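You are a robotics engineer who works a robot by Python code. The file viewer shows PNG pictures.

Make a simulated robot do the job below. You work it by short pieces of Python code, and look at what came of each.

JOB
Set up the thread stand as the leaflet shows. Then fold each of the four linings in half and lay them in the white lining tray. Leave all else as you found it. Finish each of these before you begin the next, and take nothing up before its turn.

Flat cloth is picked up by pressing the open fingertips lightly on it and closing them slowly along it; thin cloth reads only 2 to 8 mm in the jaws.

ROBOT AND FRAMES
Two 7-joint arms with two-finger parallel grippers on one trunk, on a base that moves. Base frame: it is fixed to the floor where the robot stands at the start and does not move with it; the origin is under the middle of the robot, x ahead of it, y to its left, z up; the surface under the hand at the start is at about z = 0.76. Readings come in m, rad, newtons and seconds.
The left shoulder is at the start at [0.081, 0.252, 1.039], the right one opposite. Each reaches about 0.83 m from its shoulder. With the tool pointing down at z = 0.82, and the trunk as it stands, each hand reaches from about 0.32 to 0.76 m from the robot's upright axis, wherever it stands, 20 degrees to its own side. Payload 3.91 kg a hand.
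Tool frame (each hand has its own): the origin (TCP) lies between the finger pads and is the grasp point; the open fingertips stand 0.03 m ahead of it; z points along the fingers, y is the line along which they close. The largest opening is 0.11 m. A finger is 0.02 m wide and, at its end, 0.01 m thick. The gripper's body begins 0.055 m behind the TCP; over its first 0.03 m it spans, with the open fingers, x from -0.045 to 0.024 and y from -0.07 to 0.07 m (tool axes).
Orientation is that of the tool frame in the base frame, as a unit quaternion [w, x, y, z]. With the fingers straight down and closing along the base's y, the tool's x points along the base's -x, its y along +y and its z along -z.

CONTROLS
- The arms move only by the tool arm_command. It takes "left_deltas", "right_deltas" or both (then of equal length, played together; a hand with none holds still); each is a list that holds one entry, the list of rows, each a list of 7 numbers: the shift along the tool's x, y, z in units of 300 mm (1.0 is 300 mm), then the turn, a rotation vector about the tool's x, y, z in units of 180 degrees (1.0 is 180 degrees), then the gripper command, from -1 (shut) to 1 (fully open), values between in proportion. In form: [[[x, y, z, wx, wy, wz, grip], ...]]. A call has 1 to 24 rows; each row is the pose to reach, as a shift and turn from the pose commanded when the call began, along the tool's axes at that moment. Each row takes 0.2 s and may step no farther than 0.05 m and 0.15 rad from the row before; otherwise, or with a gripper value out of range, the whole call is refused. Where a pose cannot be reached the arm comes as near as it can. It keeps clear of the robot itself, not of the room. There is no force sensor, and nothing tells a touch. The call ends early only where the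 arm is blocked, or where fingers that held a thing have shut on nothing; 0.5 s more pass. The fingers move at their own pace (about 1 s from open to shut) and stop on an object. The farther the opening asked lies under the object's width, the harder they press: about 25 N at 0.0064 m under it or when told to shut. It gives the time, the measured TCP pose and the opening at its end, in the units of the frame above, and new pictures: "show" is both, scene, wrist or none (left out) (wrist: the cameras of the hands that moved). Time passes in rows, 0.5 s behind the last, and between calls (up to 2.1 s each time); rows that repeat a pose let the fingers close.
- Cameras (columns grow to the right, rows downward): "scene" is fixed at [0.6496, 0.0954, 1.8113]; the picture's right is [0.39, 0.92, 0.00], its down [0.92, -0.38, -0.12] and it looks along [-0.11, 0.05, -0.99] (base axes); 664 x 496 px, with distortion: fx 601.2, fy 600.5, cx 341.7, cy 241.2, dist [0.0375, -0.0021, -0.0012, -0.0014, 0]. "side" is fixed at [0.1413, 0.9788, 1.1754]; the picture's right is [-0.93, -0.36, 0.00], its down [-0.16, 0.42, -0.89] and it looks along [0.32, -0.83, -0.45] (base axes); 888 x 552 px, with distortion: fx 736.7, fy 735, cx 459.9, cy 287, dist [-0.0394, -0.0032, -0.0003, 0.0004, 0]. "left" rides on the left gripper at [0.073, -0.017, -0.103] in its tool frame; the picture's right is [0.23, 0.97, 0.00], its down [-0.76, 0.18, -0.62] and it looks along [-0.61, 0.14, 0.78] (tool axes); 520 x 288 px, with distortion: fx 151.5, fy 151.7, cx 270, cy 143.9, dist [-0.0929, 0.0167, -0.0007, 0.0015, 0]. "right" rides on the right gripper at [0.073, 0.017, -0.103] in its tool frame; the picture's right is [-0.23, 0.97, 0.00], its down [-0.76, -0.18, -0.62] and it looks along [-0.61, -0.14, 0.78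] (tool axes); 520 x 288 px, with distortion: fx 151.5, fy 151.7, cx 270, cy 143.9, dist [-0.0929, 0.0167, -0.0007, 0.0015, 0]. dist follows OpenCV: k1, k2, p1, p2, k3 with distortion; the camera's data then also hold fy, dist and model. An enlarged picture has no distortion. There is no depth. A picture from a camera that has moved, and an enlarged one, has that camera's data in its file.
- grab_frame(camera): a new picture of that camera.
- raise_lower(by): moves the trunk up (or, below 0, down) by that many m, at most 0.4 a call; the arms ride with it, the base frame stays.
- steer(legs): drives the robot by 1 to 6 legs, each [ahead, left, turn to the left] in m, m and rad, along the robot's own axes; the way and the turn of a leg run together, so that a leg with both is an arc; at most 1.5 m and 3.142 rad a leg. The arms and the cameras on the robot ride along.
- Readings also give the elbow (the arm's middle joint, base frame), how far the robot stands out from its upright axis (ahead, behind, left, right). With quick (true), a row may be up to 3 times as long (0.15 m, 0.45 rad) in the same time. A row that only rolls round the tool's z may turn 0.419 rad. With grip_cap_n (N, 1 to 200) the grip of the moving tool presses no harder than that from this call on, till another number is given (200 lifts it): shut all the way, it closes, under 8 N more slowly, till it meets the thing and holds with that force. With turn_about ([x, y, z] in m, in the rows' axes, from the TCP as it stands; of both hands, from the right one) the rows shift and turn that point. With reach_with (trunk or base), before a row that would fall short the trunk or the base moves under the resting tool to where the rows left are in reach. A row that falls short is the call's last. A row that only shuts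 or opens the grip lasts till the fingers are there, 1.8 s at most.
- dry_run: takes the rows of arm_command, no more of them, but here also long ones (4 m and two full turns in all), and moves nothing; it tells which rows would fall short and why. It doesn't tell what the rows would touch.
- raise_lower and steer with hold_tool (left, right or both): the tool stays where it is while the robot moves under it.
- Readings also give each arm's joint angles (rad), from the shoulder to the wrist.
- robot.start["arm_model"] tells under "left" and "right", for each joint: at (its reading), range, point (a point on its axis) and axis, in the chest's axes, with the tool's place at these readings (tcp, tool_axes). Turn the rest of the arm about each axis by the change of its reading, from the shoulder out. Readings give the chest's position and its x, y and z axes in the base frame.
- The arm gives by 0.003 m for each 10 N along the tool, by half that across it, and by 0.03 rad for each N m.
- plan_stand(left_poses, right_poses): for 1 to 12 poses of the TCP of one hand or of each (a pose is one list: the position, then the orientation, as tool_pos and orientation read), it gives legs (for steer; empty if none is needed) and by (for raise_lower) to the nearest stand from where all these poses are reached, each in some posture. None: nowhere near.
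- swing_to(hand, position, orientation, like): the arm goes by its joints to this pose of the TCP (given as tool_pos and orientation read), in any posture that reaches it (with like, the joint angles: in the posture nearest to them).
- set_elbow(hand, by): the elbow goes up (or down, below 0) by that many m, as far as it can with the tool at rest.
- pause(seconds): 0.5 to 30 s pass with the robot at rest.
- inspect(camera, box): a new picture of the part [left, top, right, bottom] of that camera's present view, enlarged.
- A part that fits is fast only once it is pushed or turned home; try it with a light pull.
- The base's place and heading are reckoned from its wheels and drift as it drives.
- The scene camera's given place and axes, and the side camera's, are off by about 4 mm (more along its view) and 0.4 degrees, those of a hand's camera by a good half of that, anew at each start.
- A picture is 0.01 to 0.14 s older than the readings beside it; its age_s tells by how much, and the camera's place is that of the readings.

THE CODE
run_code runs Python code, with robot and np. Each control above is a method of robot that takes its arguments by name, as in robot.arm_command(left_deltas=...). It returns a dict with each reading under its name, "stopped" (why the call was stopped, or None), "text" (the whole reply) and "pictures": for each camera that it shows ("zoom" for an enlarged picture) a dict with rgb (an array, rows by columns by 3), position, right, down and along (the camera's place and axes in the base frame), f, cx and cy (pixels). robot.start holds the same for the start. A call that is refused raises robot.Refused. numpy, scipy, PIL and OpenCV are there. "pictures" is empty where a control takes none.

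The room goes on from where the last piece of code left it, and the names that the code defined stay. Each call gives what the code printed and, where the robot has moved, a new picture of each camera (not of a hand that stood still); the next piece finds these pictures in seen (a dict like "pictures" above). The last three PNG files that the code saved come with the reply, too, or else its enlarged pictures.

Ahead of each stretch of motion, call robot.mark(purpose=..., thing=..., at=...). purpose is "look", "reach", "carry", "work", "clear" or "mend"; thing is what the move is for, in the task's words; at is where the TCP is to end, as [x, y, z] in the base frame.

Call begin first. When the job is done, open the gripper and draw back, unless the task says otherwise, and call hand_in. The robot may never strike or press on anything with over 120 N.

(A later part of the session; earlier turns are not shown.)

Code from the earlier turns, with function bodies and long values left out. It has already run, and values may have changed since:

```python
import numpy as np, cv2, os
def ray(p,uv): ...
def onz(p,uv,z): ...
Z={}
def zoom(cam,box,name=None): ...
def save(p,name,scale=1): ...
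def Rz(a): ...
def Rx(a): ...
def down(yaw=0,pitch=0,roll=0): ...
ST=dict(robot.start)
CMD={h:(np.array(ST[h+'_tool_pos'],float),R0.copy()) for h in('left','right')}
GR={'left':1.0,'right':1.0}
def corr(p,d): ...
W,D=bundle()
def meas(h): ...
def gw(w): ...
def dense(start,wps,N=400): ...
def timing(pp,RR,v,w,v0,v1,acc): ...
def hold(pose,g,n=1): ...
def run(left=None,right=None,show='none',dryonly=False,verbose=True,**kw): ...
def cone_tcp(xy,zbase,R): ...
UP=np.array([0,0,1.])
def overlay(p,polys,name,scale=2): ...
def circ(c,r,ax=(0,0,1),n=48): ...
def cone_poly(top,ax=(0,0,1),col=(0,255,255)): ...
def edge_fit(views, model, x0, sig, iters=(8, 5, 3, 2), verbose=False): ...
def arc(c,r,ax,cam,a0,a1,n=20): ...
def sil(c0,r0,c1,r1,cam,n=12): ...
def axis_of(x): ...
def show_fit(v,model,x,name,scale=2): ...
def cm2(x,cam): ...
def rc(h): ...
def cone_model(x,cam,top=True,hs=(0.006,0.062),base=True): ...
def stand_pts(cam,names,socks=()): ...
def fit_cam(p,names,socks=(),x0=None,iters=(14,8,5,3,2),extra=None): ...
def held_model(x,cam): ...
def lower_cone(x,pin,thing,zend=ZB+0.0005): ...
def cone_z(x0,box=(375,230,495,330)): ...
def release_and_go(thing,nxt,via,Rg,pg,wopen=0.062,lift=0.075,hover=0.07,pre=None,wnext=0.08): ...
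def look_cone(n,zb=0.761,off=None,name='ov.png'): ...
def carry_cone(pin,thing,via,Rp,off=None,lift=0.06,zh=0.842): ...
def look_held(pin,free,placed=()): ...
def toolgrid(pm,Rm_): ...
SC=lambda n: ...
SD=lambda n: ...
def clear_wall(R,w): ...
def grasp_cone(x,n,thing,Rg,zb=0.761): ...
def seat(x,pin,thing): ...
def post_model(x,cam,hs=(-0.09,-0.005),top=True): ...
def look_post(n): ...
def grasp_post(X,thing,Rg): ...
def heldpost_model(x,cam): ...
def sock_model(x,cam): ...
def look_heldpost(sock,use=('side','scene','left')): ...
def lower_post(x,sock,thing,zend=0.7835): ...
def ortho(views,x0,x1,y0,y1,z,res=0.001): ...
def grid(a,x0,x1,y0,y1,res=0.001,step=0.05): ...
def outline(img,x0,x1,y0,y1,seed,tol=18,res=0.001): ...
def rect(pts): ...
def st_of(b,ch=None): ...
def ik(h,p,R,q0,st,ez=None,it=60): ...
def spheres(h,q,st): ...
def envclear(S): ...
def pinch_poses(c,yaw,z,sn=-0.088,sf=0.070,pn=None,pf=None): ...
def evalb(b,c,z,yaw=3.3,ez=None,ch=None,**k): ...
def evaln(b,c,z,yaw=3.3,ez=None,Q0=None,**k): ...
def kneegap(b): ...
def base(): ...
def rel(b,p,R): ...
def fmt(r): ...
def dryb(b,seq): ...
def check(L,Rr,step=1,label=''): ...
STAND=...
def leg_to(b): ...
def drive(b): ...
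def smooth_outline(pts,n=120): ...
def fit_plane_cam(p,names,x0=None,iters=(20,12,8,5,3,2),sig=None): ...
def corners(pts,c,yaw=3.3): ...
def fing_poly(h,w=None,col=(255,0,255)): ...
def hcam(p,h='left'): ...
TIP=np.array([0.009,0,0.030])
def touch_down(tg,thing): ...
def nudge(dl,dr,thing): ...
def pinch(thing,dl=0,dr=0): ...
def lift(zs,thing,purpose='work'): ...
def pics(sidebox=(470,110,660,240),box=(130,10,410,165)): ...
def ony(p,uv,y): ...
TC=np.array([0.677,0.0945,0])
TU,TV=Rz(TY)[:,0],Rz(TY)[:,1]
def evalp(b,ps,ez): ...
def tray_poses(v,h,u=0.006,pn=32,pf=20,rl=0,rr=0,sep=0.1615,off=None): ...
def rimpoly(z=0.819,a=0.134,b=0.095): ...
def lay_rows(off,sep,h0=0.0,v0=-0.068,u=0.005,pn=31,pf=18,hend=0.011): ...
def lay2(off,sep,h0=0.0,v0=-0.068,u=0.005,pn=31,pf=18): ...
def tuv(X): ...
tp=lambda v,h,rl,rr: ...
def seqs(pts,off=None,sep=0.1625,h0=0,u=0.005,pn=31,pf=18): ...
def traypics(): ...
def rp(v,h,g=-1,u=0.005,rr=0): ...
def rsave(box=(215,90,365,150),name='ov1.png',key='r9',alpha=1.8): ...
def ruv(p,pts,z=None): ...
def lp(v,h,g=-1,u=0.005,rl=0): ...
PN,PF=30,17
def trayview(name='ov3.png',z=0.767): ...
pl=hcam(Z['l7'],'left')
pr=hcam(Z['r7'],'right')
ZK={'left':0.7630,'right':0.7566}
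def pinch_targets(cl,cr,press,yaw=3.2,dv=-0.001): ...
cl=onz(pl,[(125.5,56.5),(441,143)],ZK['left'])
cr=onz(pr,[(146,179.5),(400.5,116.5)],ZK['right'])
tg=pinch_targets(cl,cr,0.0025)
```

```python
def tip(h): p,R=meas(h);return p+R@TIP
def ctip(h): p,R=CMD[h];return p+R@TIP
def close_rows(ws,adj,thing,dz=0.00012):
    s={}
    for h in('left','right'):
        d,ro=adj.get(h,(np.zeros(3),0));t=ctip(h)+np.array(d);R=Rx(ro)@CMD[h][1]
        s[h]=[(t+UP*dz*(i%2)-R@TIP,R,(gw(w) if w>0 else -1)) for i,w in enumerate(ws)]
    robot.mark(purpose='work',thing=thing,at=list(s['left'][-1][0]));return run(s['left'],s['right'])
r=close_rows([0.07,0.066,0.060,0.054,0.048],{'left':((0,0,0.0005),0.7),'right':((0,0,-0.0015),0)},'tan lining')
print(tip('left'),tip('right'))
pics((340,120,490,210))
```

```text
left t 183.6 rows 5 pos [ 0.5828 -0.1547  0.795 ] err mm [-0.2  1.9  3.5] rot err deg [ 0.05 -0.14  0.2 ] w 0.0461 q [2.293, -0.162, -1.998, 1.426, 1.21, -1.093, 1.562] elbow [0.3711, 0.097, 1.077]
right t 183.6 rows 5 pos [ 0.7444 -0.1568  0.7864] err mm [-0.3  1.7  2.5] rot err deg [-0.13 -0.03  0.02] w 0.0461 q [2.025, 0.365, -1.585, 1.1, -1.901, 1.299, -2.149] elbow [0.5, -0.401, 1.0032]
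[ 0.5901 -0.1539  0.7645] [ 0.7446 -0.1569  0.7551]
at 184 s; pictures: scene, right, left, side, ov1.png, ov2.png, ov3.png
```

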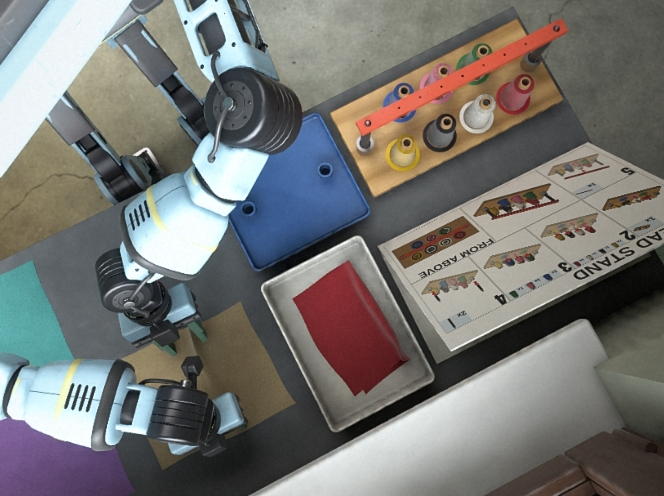

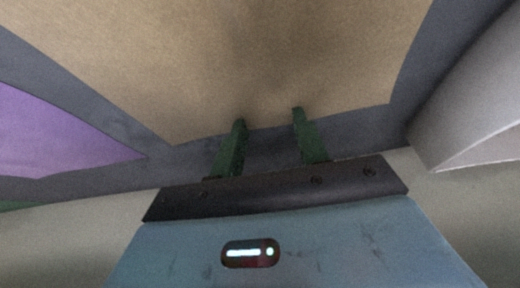

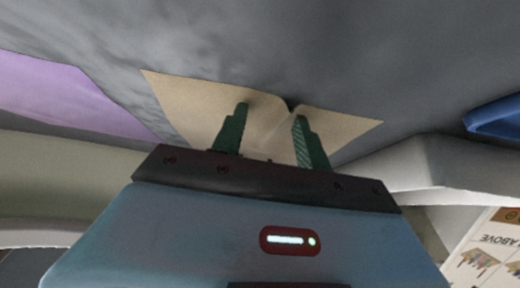

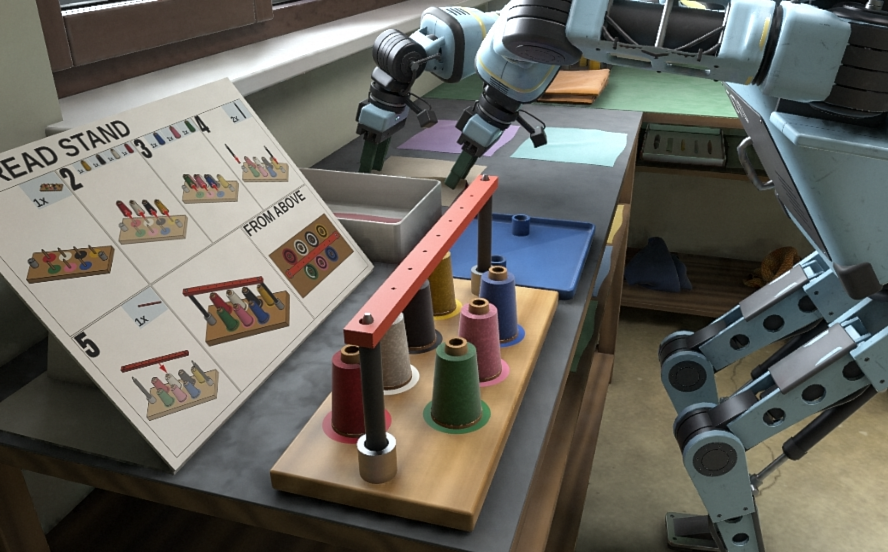

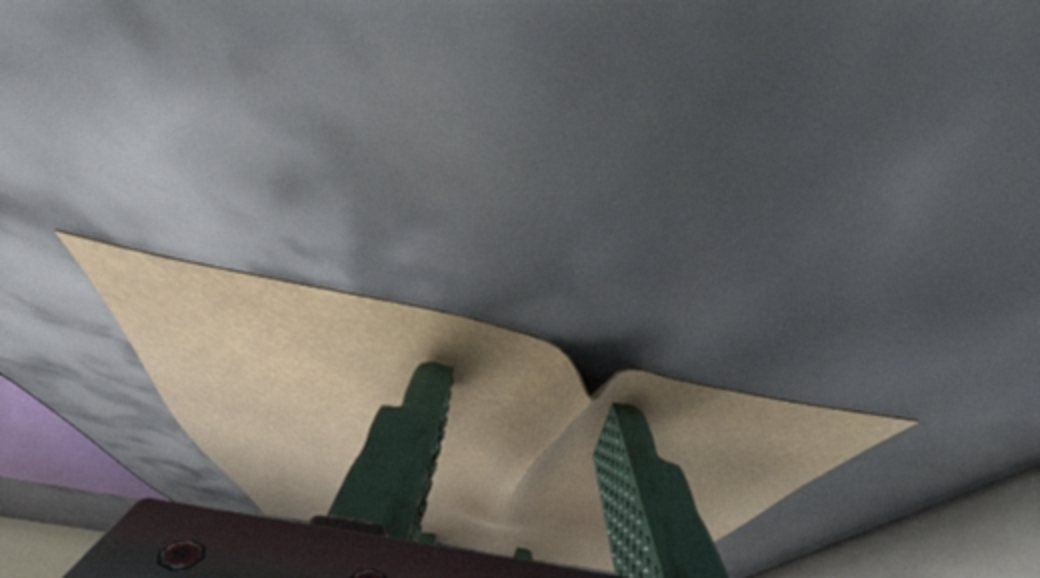

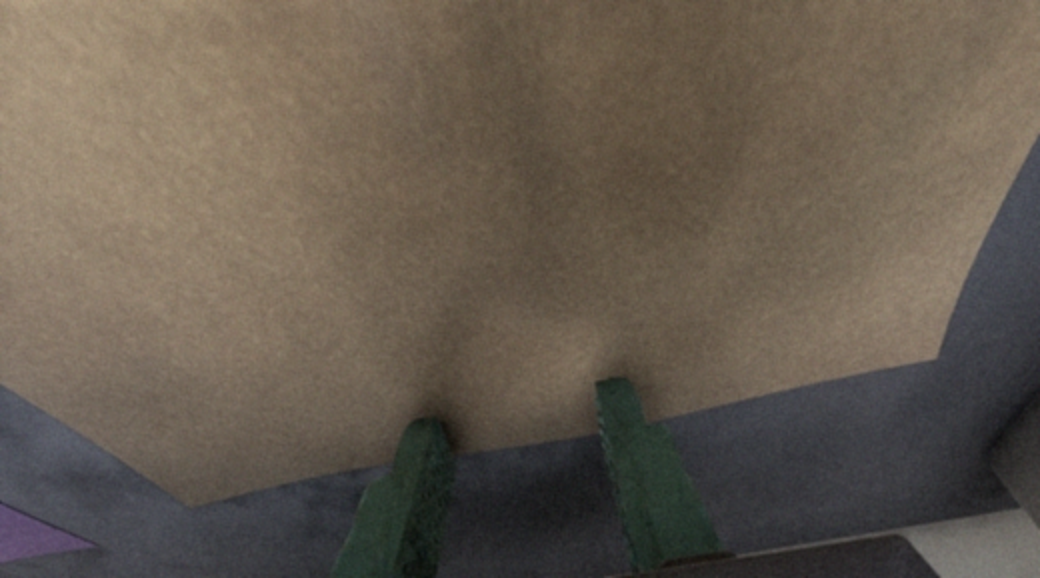

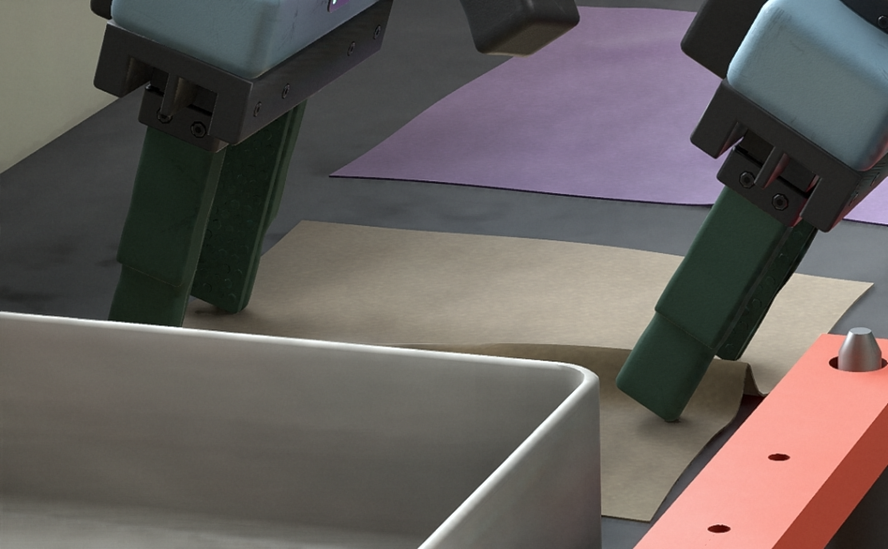

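```python
pl=hcam(Z['l8'],'left');pr=hcam(Z['r8'],'right')
cl2=onz(pl,np.array([(56,231),(917,422)])/2,0.7645);cr2=onz(pr,np.array([(191,506),(938,358)])/2,0.7551)
v=Rz(3.2)[:,1];u=Rz(3.2)[:,0]
print('near',cl2,(cl2-tip('left'))@v,(cl2-tip('left'))@u);print('far',cr2,(cr2-tip('right'))@v,(cr2-tip('right'))@u)
cl1=onz(pl,np.array([(22,235),(940,440)])/2,0.7645);cr1=onz(pr,np.array([(200,513),(930,372)])/2,0.7551)
print('before near',(cl1-tip('left'))@v,(cl1-tip('left'))@u,'far',(cr1-tip('right'))@v,(cr1-tip('right'))@u)
save(cv2.convertScaleAbs(zoom('right',[170,0,370,140],'r9')['rgb'],alpha=2.5,beta=-150),'ov2.png',2)
save(cv2.convertScaleAbs(zoom('scene',[110,290,310,480],'s9')['rgb'],alpha=2.0,beta=-50),'ov1.png')
```

```text
near [[ 0.5751 -0.2682  0.7645]
 [ 0.5636 -0.0466  0.7645]] [-0.1133  0.1086] [-0.0213 -0.0204]
far [[ 0.7694 -0.2798  0.7551]
 [ 0.7555 -0.0344  0.7551]] [-0.1241  0.1217] [0.018  0.0177]
before near [-0.1225  0.1226] [-0.0176 -0.0148] far [-0.1244  0.1218] [0.0227 0.0231]
at 184 s; pictures: ov2.png, ov1.png
```

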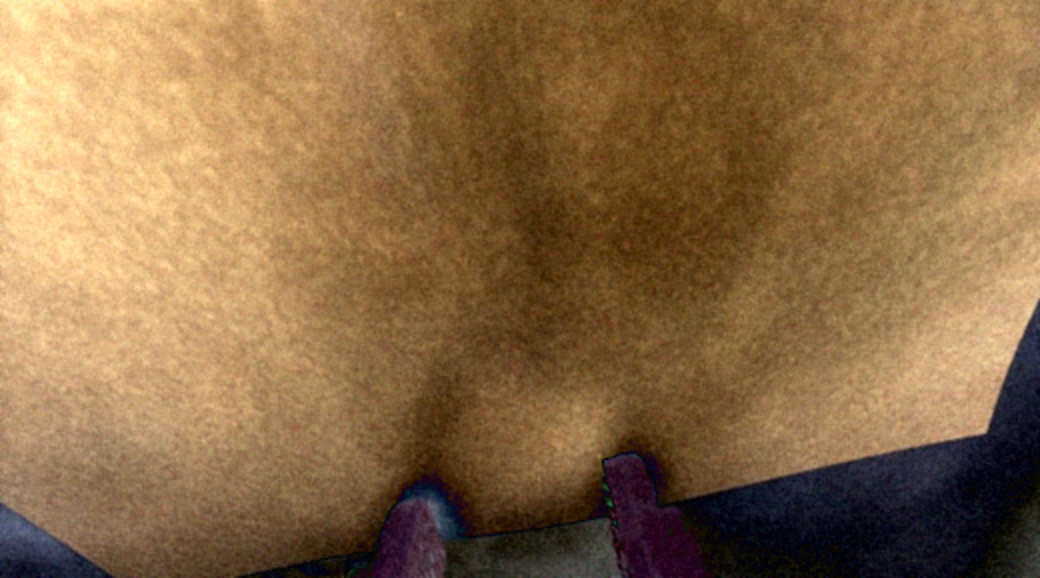

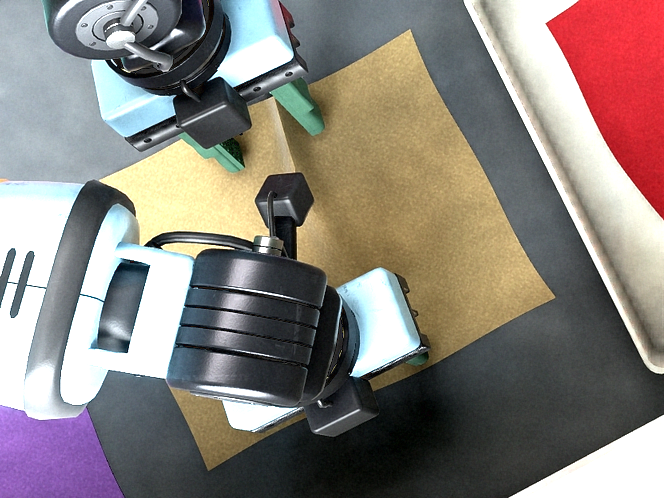

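```python
def close2(wl,wr,adj,thing,dz=0.00012):
    s={}
    for h,ws in(('left',wl),('right',wr)):
        d,ro=adj.get(h,(np.zeros(3),0));t=ctip(h)+np.array(d);R=Rx(ro)@CMD[h][1]
        s[h]=[(t+UP*dz*(i%2)-R@TIP,R,(gw(w) if w>0 else -1)) for i,w in enumerate(ws)]
    robot.mark(purpose='work',thing=thing,at=list(s['left'][-1][0]));return run(s['left'],s['right'])
r=close2([0.048,0.042,0.036,0.030,0.026],[0.048,0.048,0.044,0.040,0.036],{'left':((0,0,0.0003),0),'right':((0,0,-0.002),0)},'tan lining')
print(tip('left'),tip('right'))
pics((340,120,490,210))
```

```text
left t 185.3 rows 5 pos [ 0.5826 -0.1542  0.795 ] err mm [-0.4  2.4  3.2] rot err deg [ 0.14 -0.24 -0.13] w 0.0252 q [2.293, -0.157, -1.997, 1.429, 1.206, -1.091, 1.559] elbow [0.3711, 0.0981, 1.0771]
right t 185.3 rows 5 pos [ 0.7446 -0.1569  0.7863] err mm [-0.1  1.6  4.4] rot err deg [-0.11 -0.27 -0.09] w 0.0354 q [2.025, 0.365, -1.585, 1.101, -1.904, 1.297, -2.145] elbow [0.5002, -0.4009, 1.002]
[ 0.5899 -0.1534  0.7646] [ 0.7449 -0.157   0.755 ]
at 185 s; pictures: scene, right, left, side, ov1.png, ov2.png, ov3.png
```

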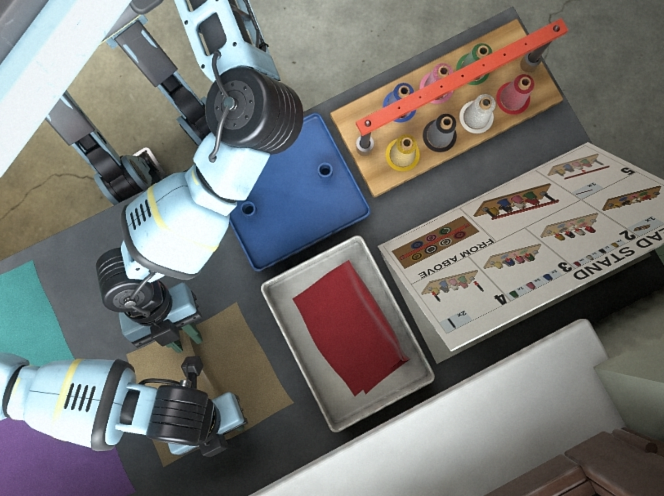

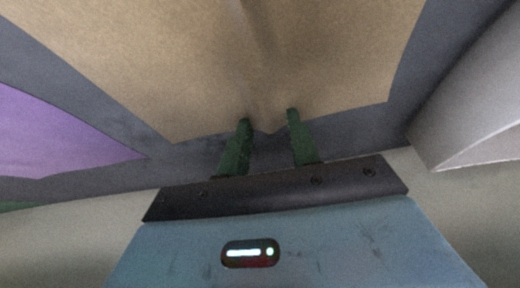

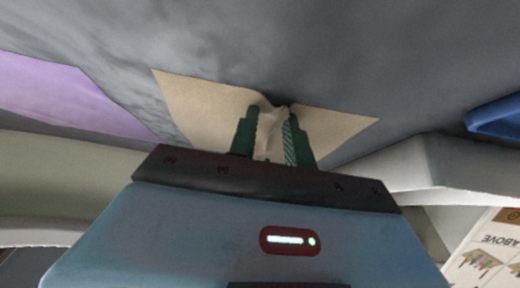

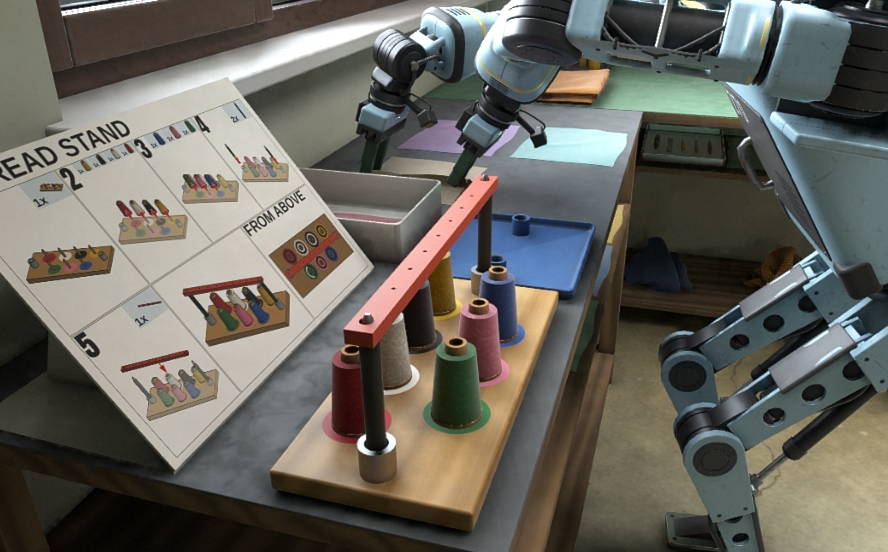

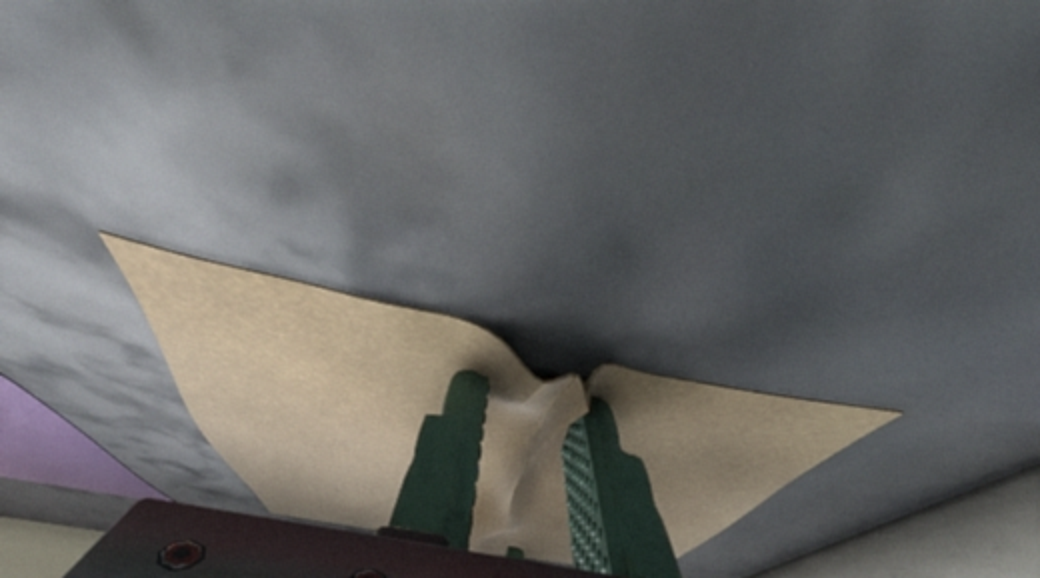

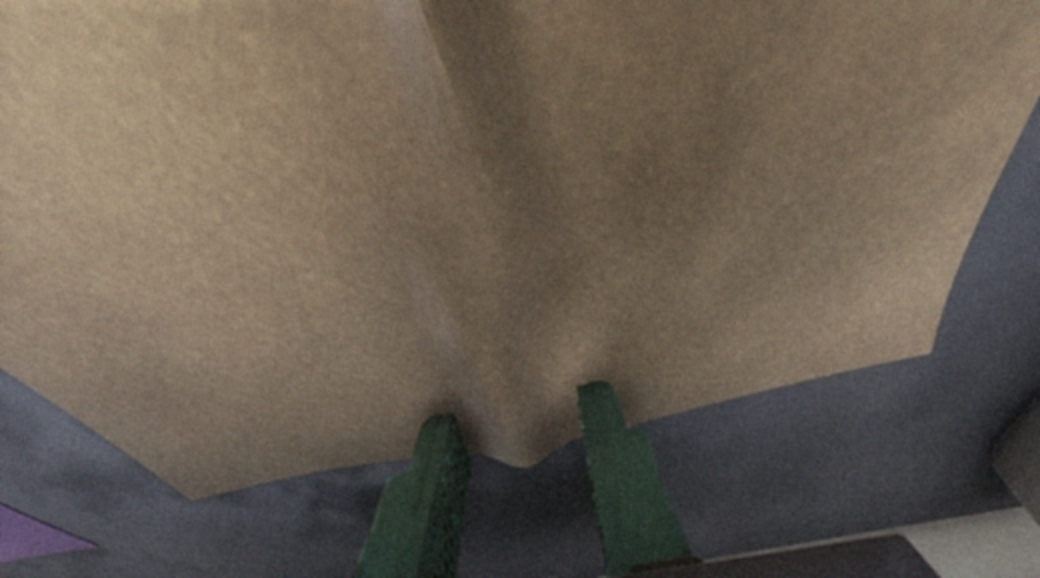

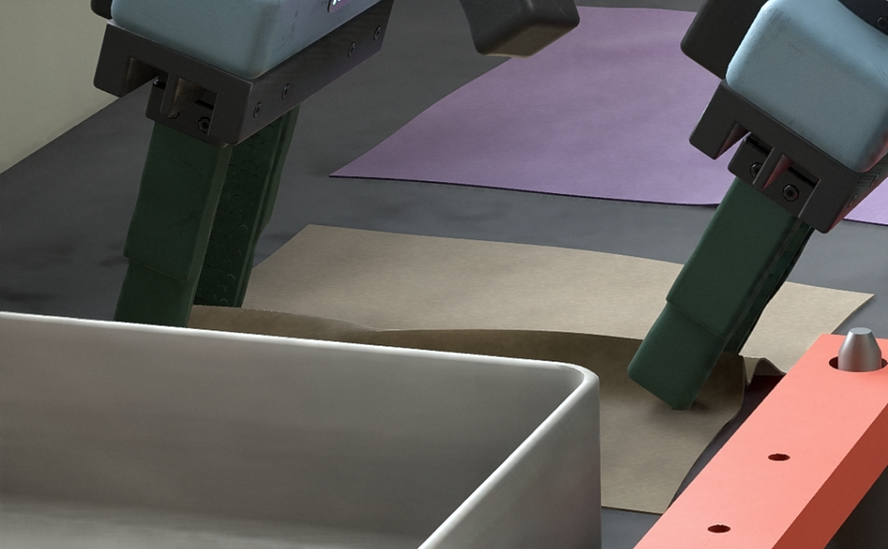

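```python
r=close2([0.022,0.019,0.016,0.013,0,0,0],[0.031,0.026,0.020,0.014,0,0,0],{'left':((0,0,0.0006),0),'right':((0,0,0.0005),0)},'tan lining')
print(tip('left'),tip('right'))
pics((340,120,490,210))
```

```text
left t 192.6 rows 7 pos [ 0.5829 -0.1548  0.7949] err mm [-0.1  1.8  2.5] rot err deg [ 0.01 -0.61 -0.05] w 0.0026 q [2.292, -0.159, -1.997, 1.431, 1.197, -1.093, 1.566] elbow [0.3711, 0.0981, 1.0771]
right t 192.6 rows 7 pos [ 0.7445 -0.1569  0.7863] err mm [-0.2  1.6  3.9] rot err deg [-0.33 -0.03 -0.24] w 0.0049 q [2.025, 0.361, -1.585, 1.098, -1.902, 1.302, -2.145] elbow [0.4999, -0.4001, 1.0032]
[ 0.5904 -0.154   0.7645] [ 0.7447 -0.1571  0.755 ]
at 193 s; pictures: scene, right, left, side, ov1.png, ov2.png, ov3.png
```

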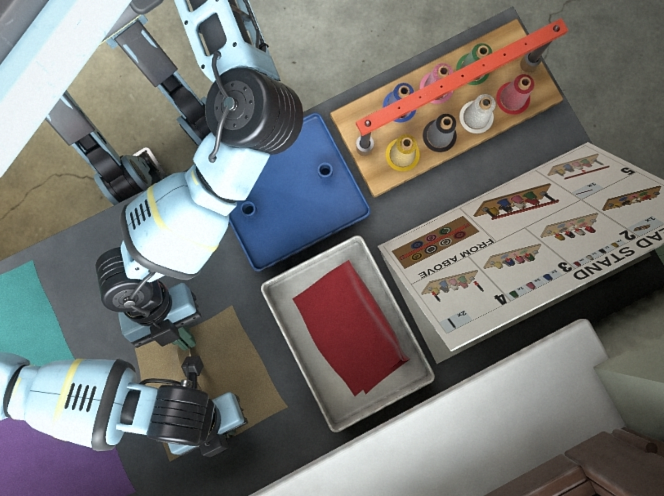

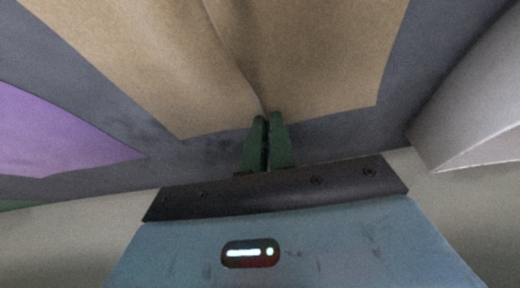

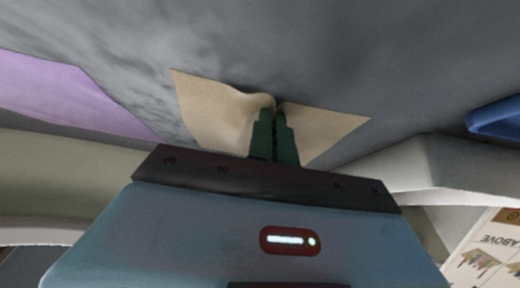

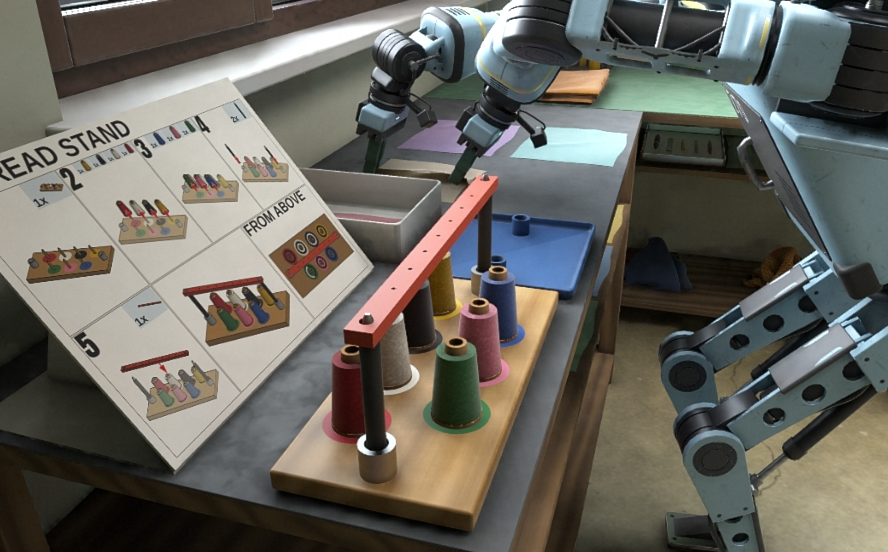

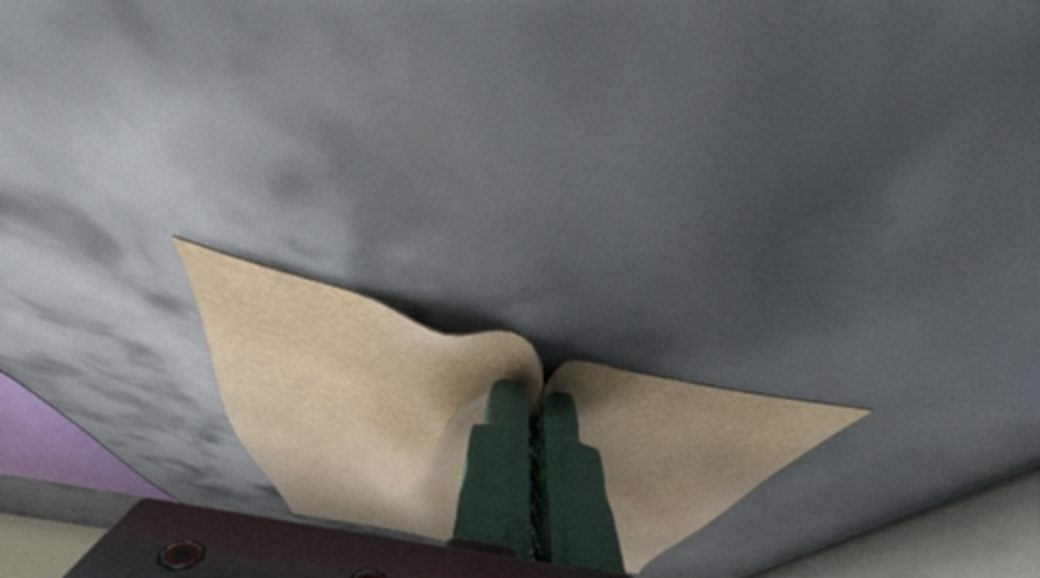

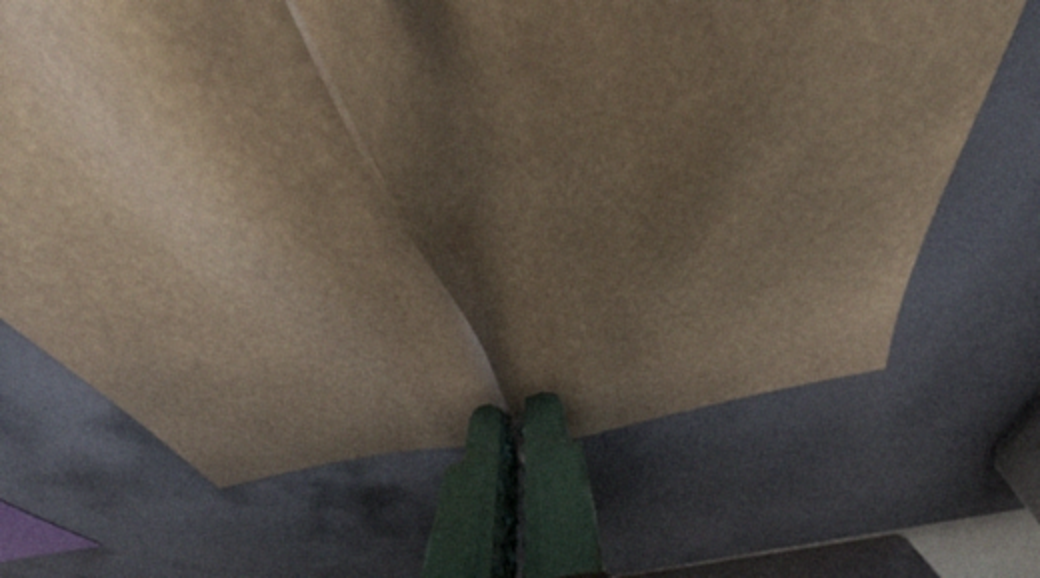

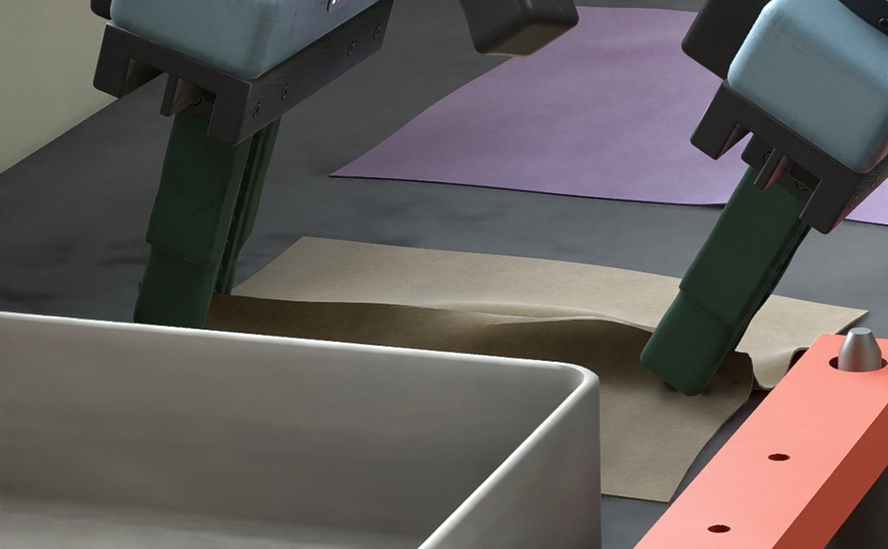

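```python
pl=hcam(Z['l8'],'left');pr=hcam(Z['r8'],'right')
cl2=onz(pl,np.array([(174,236),(872,409)])/2,0.7645);cr2=onz(pr,np.array([(221,488),(886,367)])/2,0.7551)
print('near',(cl2-tip('left'))@v,(cl2-tip('left'))@u);print('far',(cr2-tip('right'))@v,(cr2-tip('right'))@u)
save(cv2.convertScaleAbs(zoom('left',[200,65,330,140],'l9')['rgb'],alpha=1.4,beta=0),'ov1.png',2)
save(cv2.convertScaleAbs(zoom('side',[420,150,500,200],'sd9')['rgb'],alpha=1.8,beta=0),'ov2.png')
save(cv2.convertScaleAbs(zoom('scene',[110,290,310,480],'s9')['rgb'],alpha=2.0,beta=-50),'ov3.png')
```

```text
near [-0.0861  0.0923] [-0.028  -0.0219]
far [-0.1076  0.1071] [0.0117 0.0171]
at 193 s; pictures: ov1.png, ov2.png, ov3.png
```

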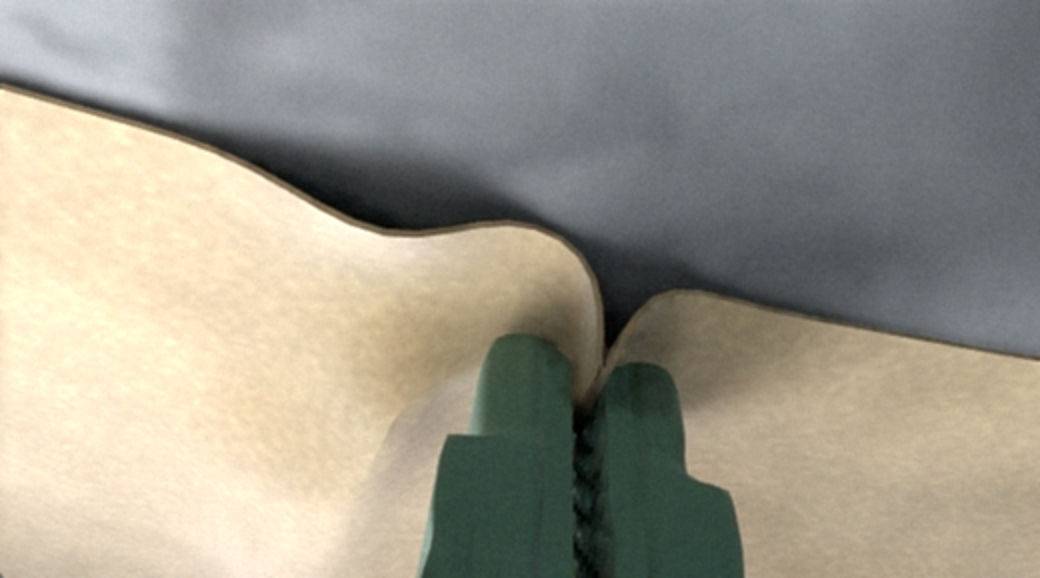

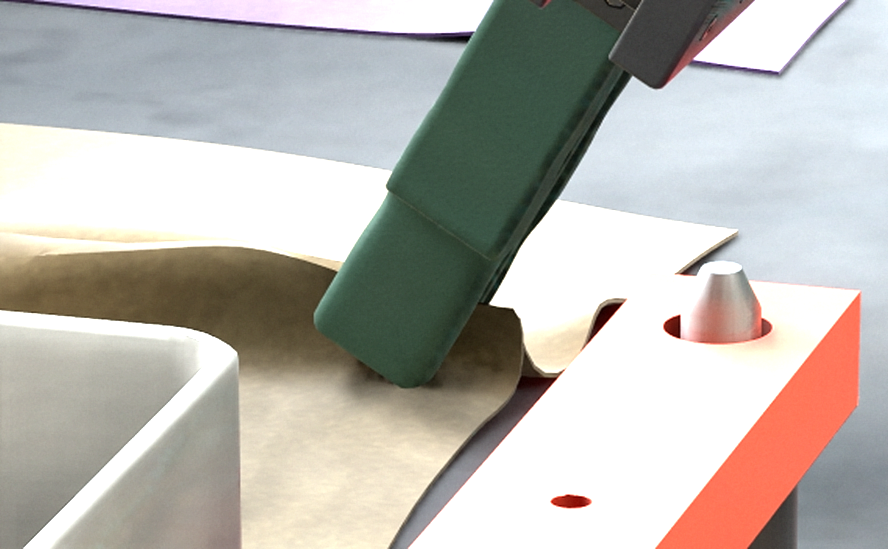

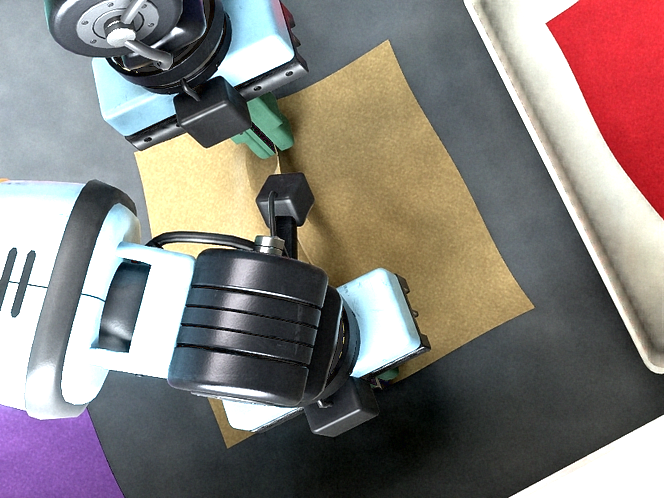

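```python
p9=hcam(Z['l9'],'left')
eA=np.array([(0,88),(100,113),(210,146),(260,172),(310,203),(360,227),(400,234),(450,229),(500,222),(540,228),(575,252),(595,285),(604,330),(605,364)])/2
eB=np.array([(605,364),(615,345),(635,315),(660,296),(690,290),(740,302),(900,330),(1038,357)])/2
t=tip('left')
for nm,e in(('A',eA),('B',eB)):
    P=onz(p9,e,0.7645);print(nm,np.round(np.c_[(P-t)@u,(P-t)@v]*1000,1).tolist())
# side camera: ridge top and wave top
sd=corr(Z['sd9'],D['side'])
o=np.array(p9['position'])
def onplane(p,uv,P0,n):
    r_=ray(p,uv);o=np.array(p['position']);return o+r_*(((P0-o)@n)/(r_@n))[:,None]
for u0 in(-0.018,-0.021):
    tot=[]
    for e,c in((eA,cl2[0]),(eB[::-1],cl2[1])):
        P=onplane(p9,e,t+u*u0,u);P[:,2]=np.maximum(P[:,2],0.7645)
        P=np.vstack([c,P]);tot.append(np.linalg.norm(np.diff(P,axis=0),axis=1).sum())
        print(np.round(np.c_[(P-t)@v,P[:,2]-0.7645]*1000,1).tolist())
    print(u0,tot,sum(tot))
```

```text
A [[-24.5, -66.2], [-24.1, -56.4], [-22.8, -45.4], [-20.5, -40.3], [-17.2, -35.0], [-15.0, -29.3], [-15.3, -24.7], [-18.0, -19.2], [-20.9, -13.9], [-21.3, -9.4], [-18.7, -4.8], [-13.6, -1.3], [-5.3, 1.7], [1.9, 3.5]]
B [[1.9, 3.5], [-2.7, 3.7], [-9.6, 4.6], [-14.2, 6.5], [-16.4, 9.6], [-16.2, 15.8], [-17.3, 35.6], [-17.9, 53.5]]
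[[-86.1, 0.0], [-69.5, 0.0], [-58.9, 0.0], [-46.7, 0.0], [-40.9, 0.0], [-34.8, 0.6], [-29.0, 2.4], [-24.5, 2.2], [-19.2, 0.0], [-13.8, 0.0], [-9.1, 0.0], [-4.7, 0.0], [-2.0, 3.4], [-0.4, 9.2], [0.2, 13.6]]
[[92.3, 0.0], [53.4, 0.1], [35.3, 0.5], [15.3, 1.5], [9.2, 1.3], [5.7, 3.0], [3.0, 6.3], [1.1, 10.9], [0.2, 13.6]]
-0.018 [np.float64(0.09968918189637195), np.float64(0.0992922894030295)] 0.19898147129940147
[[-86.1, 0.0], [-68.0, 0.0], [-57.7, 0.0], [-45.9, 0.0], [-40.2, 0.4], [-34.3, 3.0], [-28.6, 4.8], [-24.3, 4.5], [-19.1, 2.5], [-13.9, 0.1], [-9.4, 0.0], [-5.1, 1.9], [-2.4, 5.8], [-0.9, 11.4], [-0.3, 15.6]]
[[92.3, 0.0], [51.3, 2.5], [33.8, 3.0], [14.3, 3.9], [8.4, 3.7], [5.0, 5.4], [2.4, 8.6], [0.5, 13.0], [-0.3, 15.6]]
-0.021 [np.float64(0.09929590653037587), np.float64(0.09948167842316154)] 0.19877758495353742
at 193 s; pictures: none, as the robot has not moved
```

```python
def lift2(hl,hr,thing,dry=False):
    s={};n=None
    for h,H in(('right',hr),('left',hl)):
        p,R=CMD[h];p=p.copy();p[2]=meas(h)[0][2]
        s[h]=[(p+UP*H*f,R,GR[h]) for f in(0.03,0.10,0.22,0.38,0.55,0.72,0.86,0.96,1.0)]
    if dry: check(s['left'],s['right']);return run(s['left'],s['right'],dryonly=True)
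    robot.mark(purpose='work',thing=thing,at=list(s['left'][-1][0]));return run(s['left'],s['right'])
t_=lift2(0.172,0.184,'tan lining',True)
if 'every row' in t_:
    lift2(0.172,0.184,'tan lining');print(tip('left'),tip('right'))
    pics((330,50,510,200),(150,20,390,170))
```

```text
{'-err': (-0.0, 0), 'bar': (0.136, 0), 'sill': (0.054, 3), 'leaf': (0.295, 0), 'arms': (0.027, 6)} end q {'left': array([ 2.55, -0.1 , -1.76,  1.42,  1.48, -1.29,  1.35]), 'right': array([ 2.3 ,  0.35, -1.48,  1.07, -1.75,  1.58, -2.23])} elbows [array([0.348, 0.109, 1.166]), array([ 0.498, -0.397,  1.093])]
dry 9 rows: every row is in reach
left t 194.8 rows 9 pos [ 0.5829 -0.1548  0.9671] err mm [-0.1  1.8  0.2] rot err deg [-0.17 -0.03  0.15] w 0.0026 q [2.56, -0.094, -1.766, 1.428, 1.489, -1.278, 1.36] elbow [0.348, 0.1111, 1.167]
right t 194.8 rows 9 pos [ 0.7443 -0.1563  0.9711] err mm [-0.4  2.2  0.8] rot err deg [-0.23  0.08 -0.11] w 0.002 q [2.302, 0.344, -1.482, 1.063, -1.752, 1.587, -2.231] elbow [0.499, -0.394, 1.0929]
[ 0.5901 -0.1541  0.9366] [ 0.7444 -0.1564  0.9398]
at 196 s; pictures: scene, right, left, side, ov1.png, ov2.png, ov3.png
```

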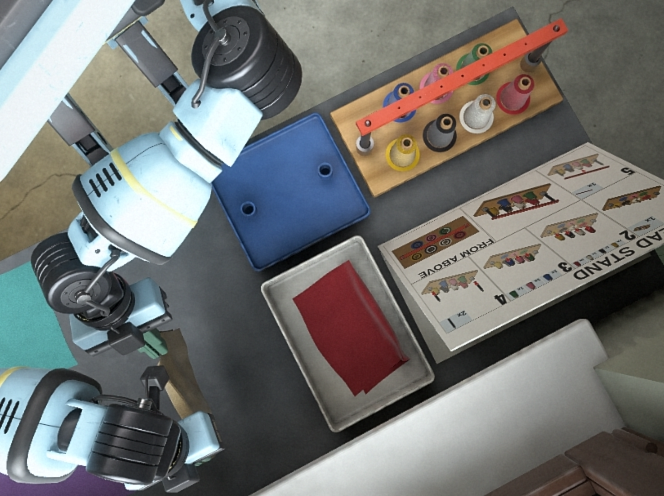

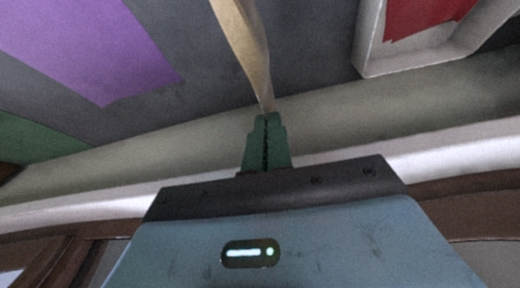

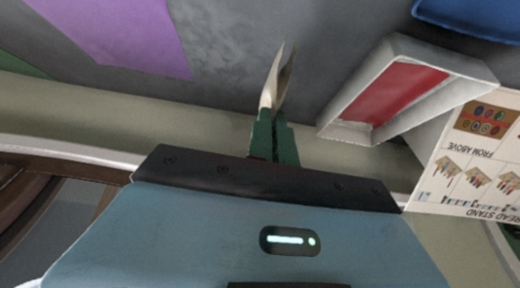

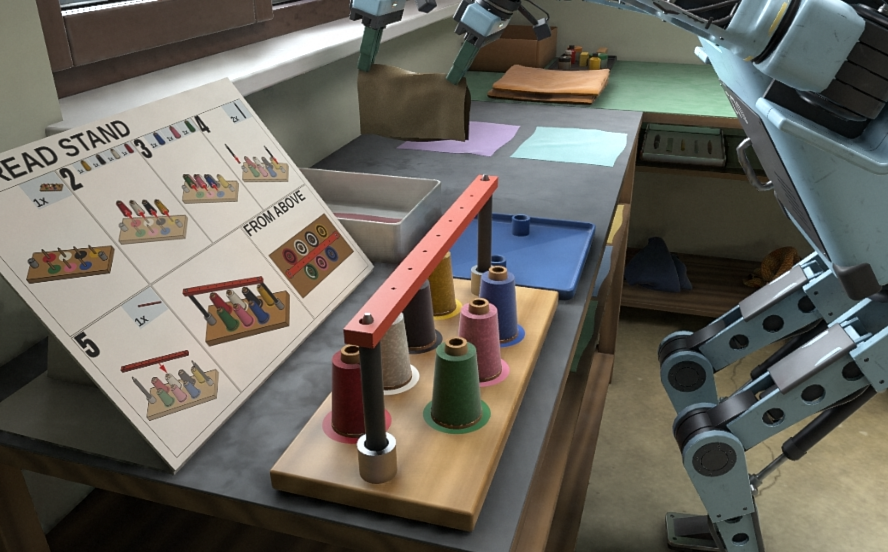

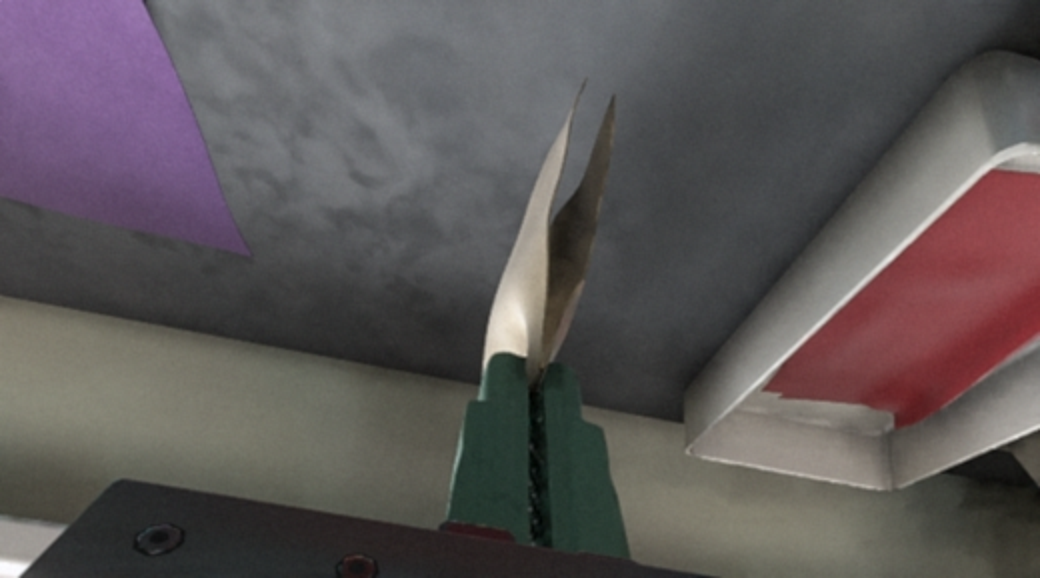

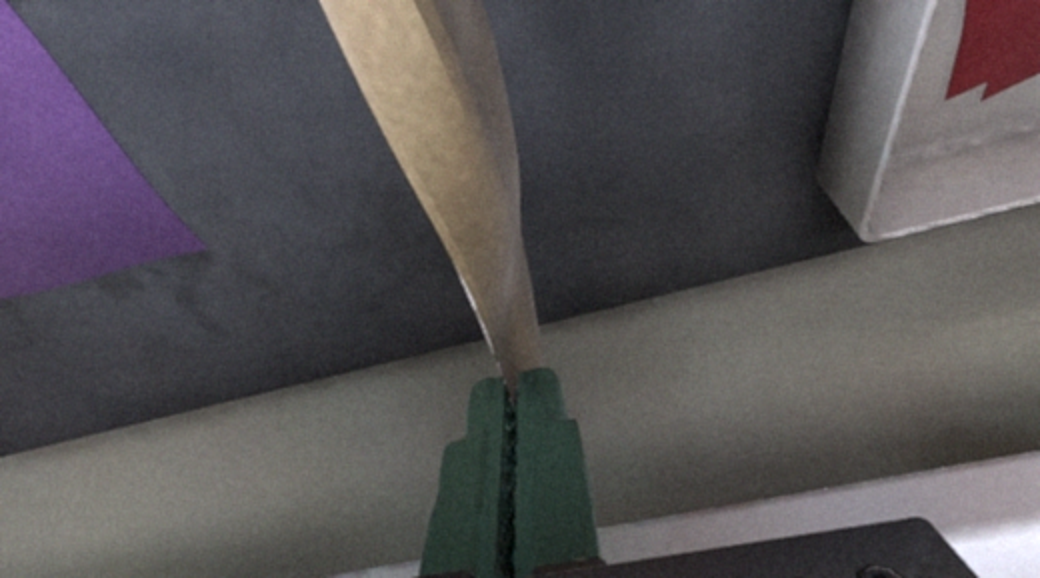

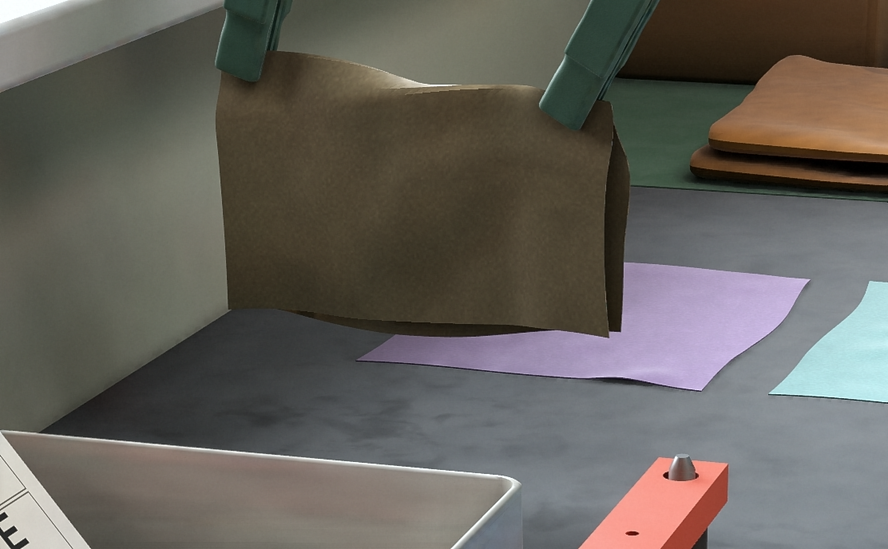

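```python
sd=corr(Z['sd_f'],D['side'])
P0=np.array([0.59,-0.16,0.9])
P=onplane(sd,np.array([(578,128),(608,337),(621,331),(258,81),(229,309),(430,335),(610,102),(430,88)],float),P0,v);print(np.round(P,4))
print(STAND['tray'],kneegap(STAND['tray']),kneegap(base()))
b=STAND['tray'];c=base()
def ride(b,p,R):
    c=base();Rb=Rz(b[2]-c[2]);return Rb@(np.array(p,float)-[c[0],c[1],0])+[b[0],b[1],0],Rb@R
for h in('left','right'):
    p,R=ride(b,*meas(h));t=p+R@TIP;print(h,t,[(t-TC)@TU,(t-TC)@TV],ride(b,ST[h+'_elbow'],np.eye(3))[0])
```

```text
[[ 0.5872 -0.1602  0.9328]
 [ 0.5731 -0.1609  0.8384]
 [ 0.5668 -0.1613  0.8417]
 [ 0.7429 -0.1515  0.9451]
 [ 0.7651 -0.1502  0.8364]
 [ 0.6614 -0.156   0.8321]
 [ 0.5721 -0.161   0.945 ]
 [ 0.6578 -0.1562  0.9465]]
(0.011, 0.015, 15.5) 0.10087332650315226 0.0965917666017029
left [0.5685 0.0416 0.9366] [np.float64(-0.11233282283996167), np.float64(-0.04422033646117673)] [0.3225 0.3033 1.167 ]
right [0.7228 0.0415 0.9398] [np.float64(0.041509745836388945), np.float64(-0.05640701465918881)] [ 0.4809 -0.1996  1.0929]
at 196 s; pictures: none, as the robot has not moved
```

```python
def base():
    A=np.array(ST['chest axes']);th=np.degrees(np.arctan2(-A[1][0],A[1][1]));b=ST['robot x, y, heading']
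    return (b[0],b[1],th)
print(base(),ST['robot x, y, heading'],ST['chest position'])
robot.mark(purpose='carry',thing='tan lining',at=[0.562,0.04,0.967])
r=drive(STAND['tray'])
print(tip('left'),tip('right'))
traypics()
```

```text
(0.0323, -0.1726, np.float64(14.993794268783022)) [0.0323, -0.1726, 0.256] [0.0876, -0.1564, 1.0536]
drove: t 198.4 None [ 0.0043  0.0083 15.3968] L [0.5621, 0.0316, 0.967] R [0.7239, 0.0309, 0.9708] w 0.0026 0.002 chest [0.0671, 0.0263, 1.0535]
[0.5693 0.0324 0.9365] [0.724  0.0308 0.9395]
at 200 s; pictures: scene, right, left, side, ov1.png, ov2.png, ov3.png
```

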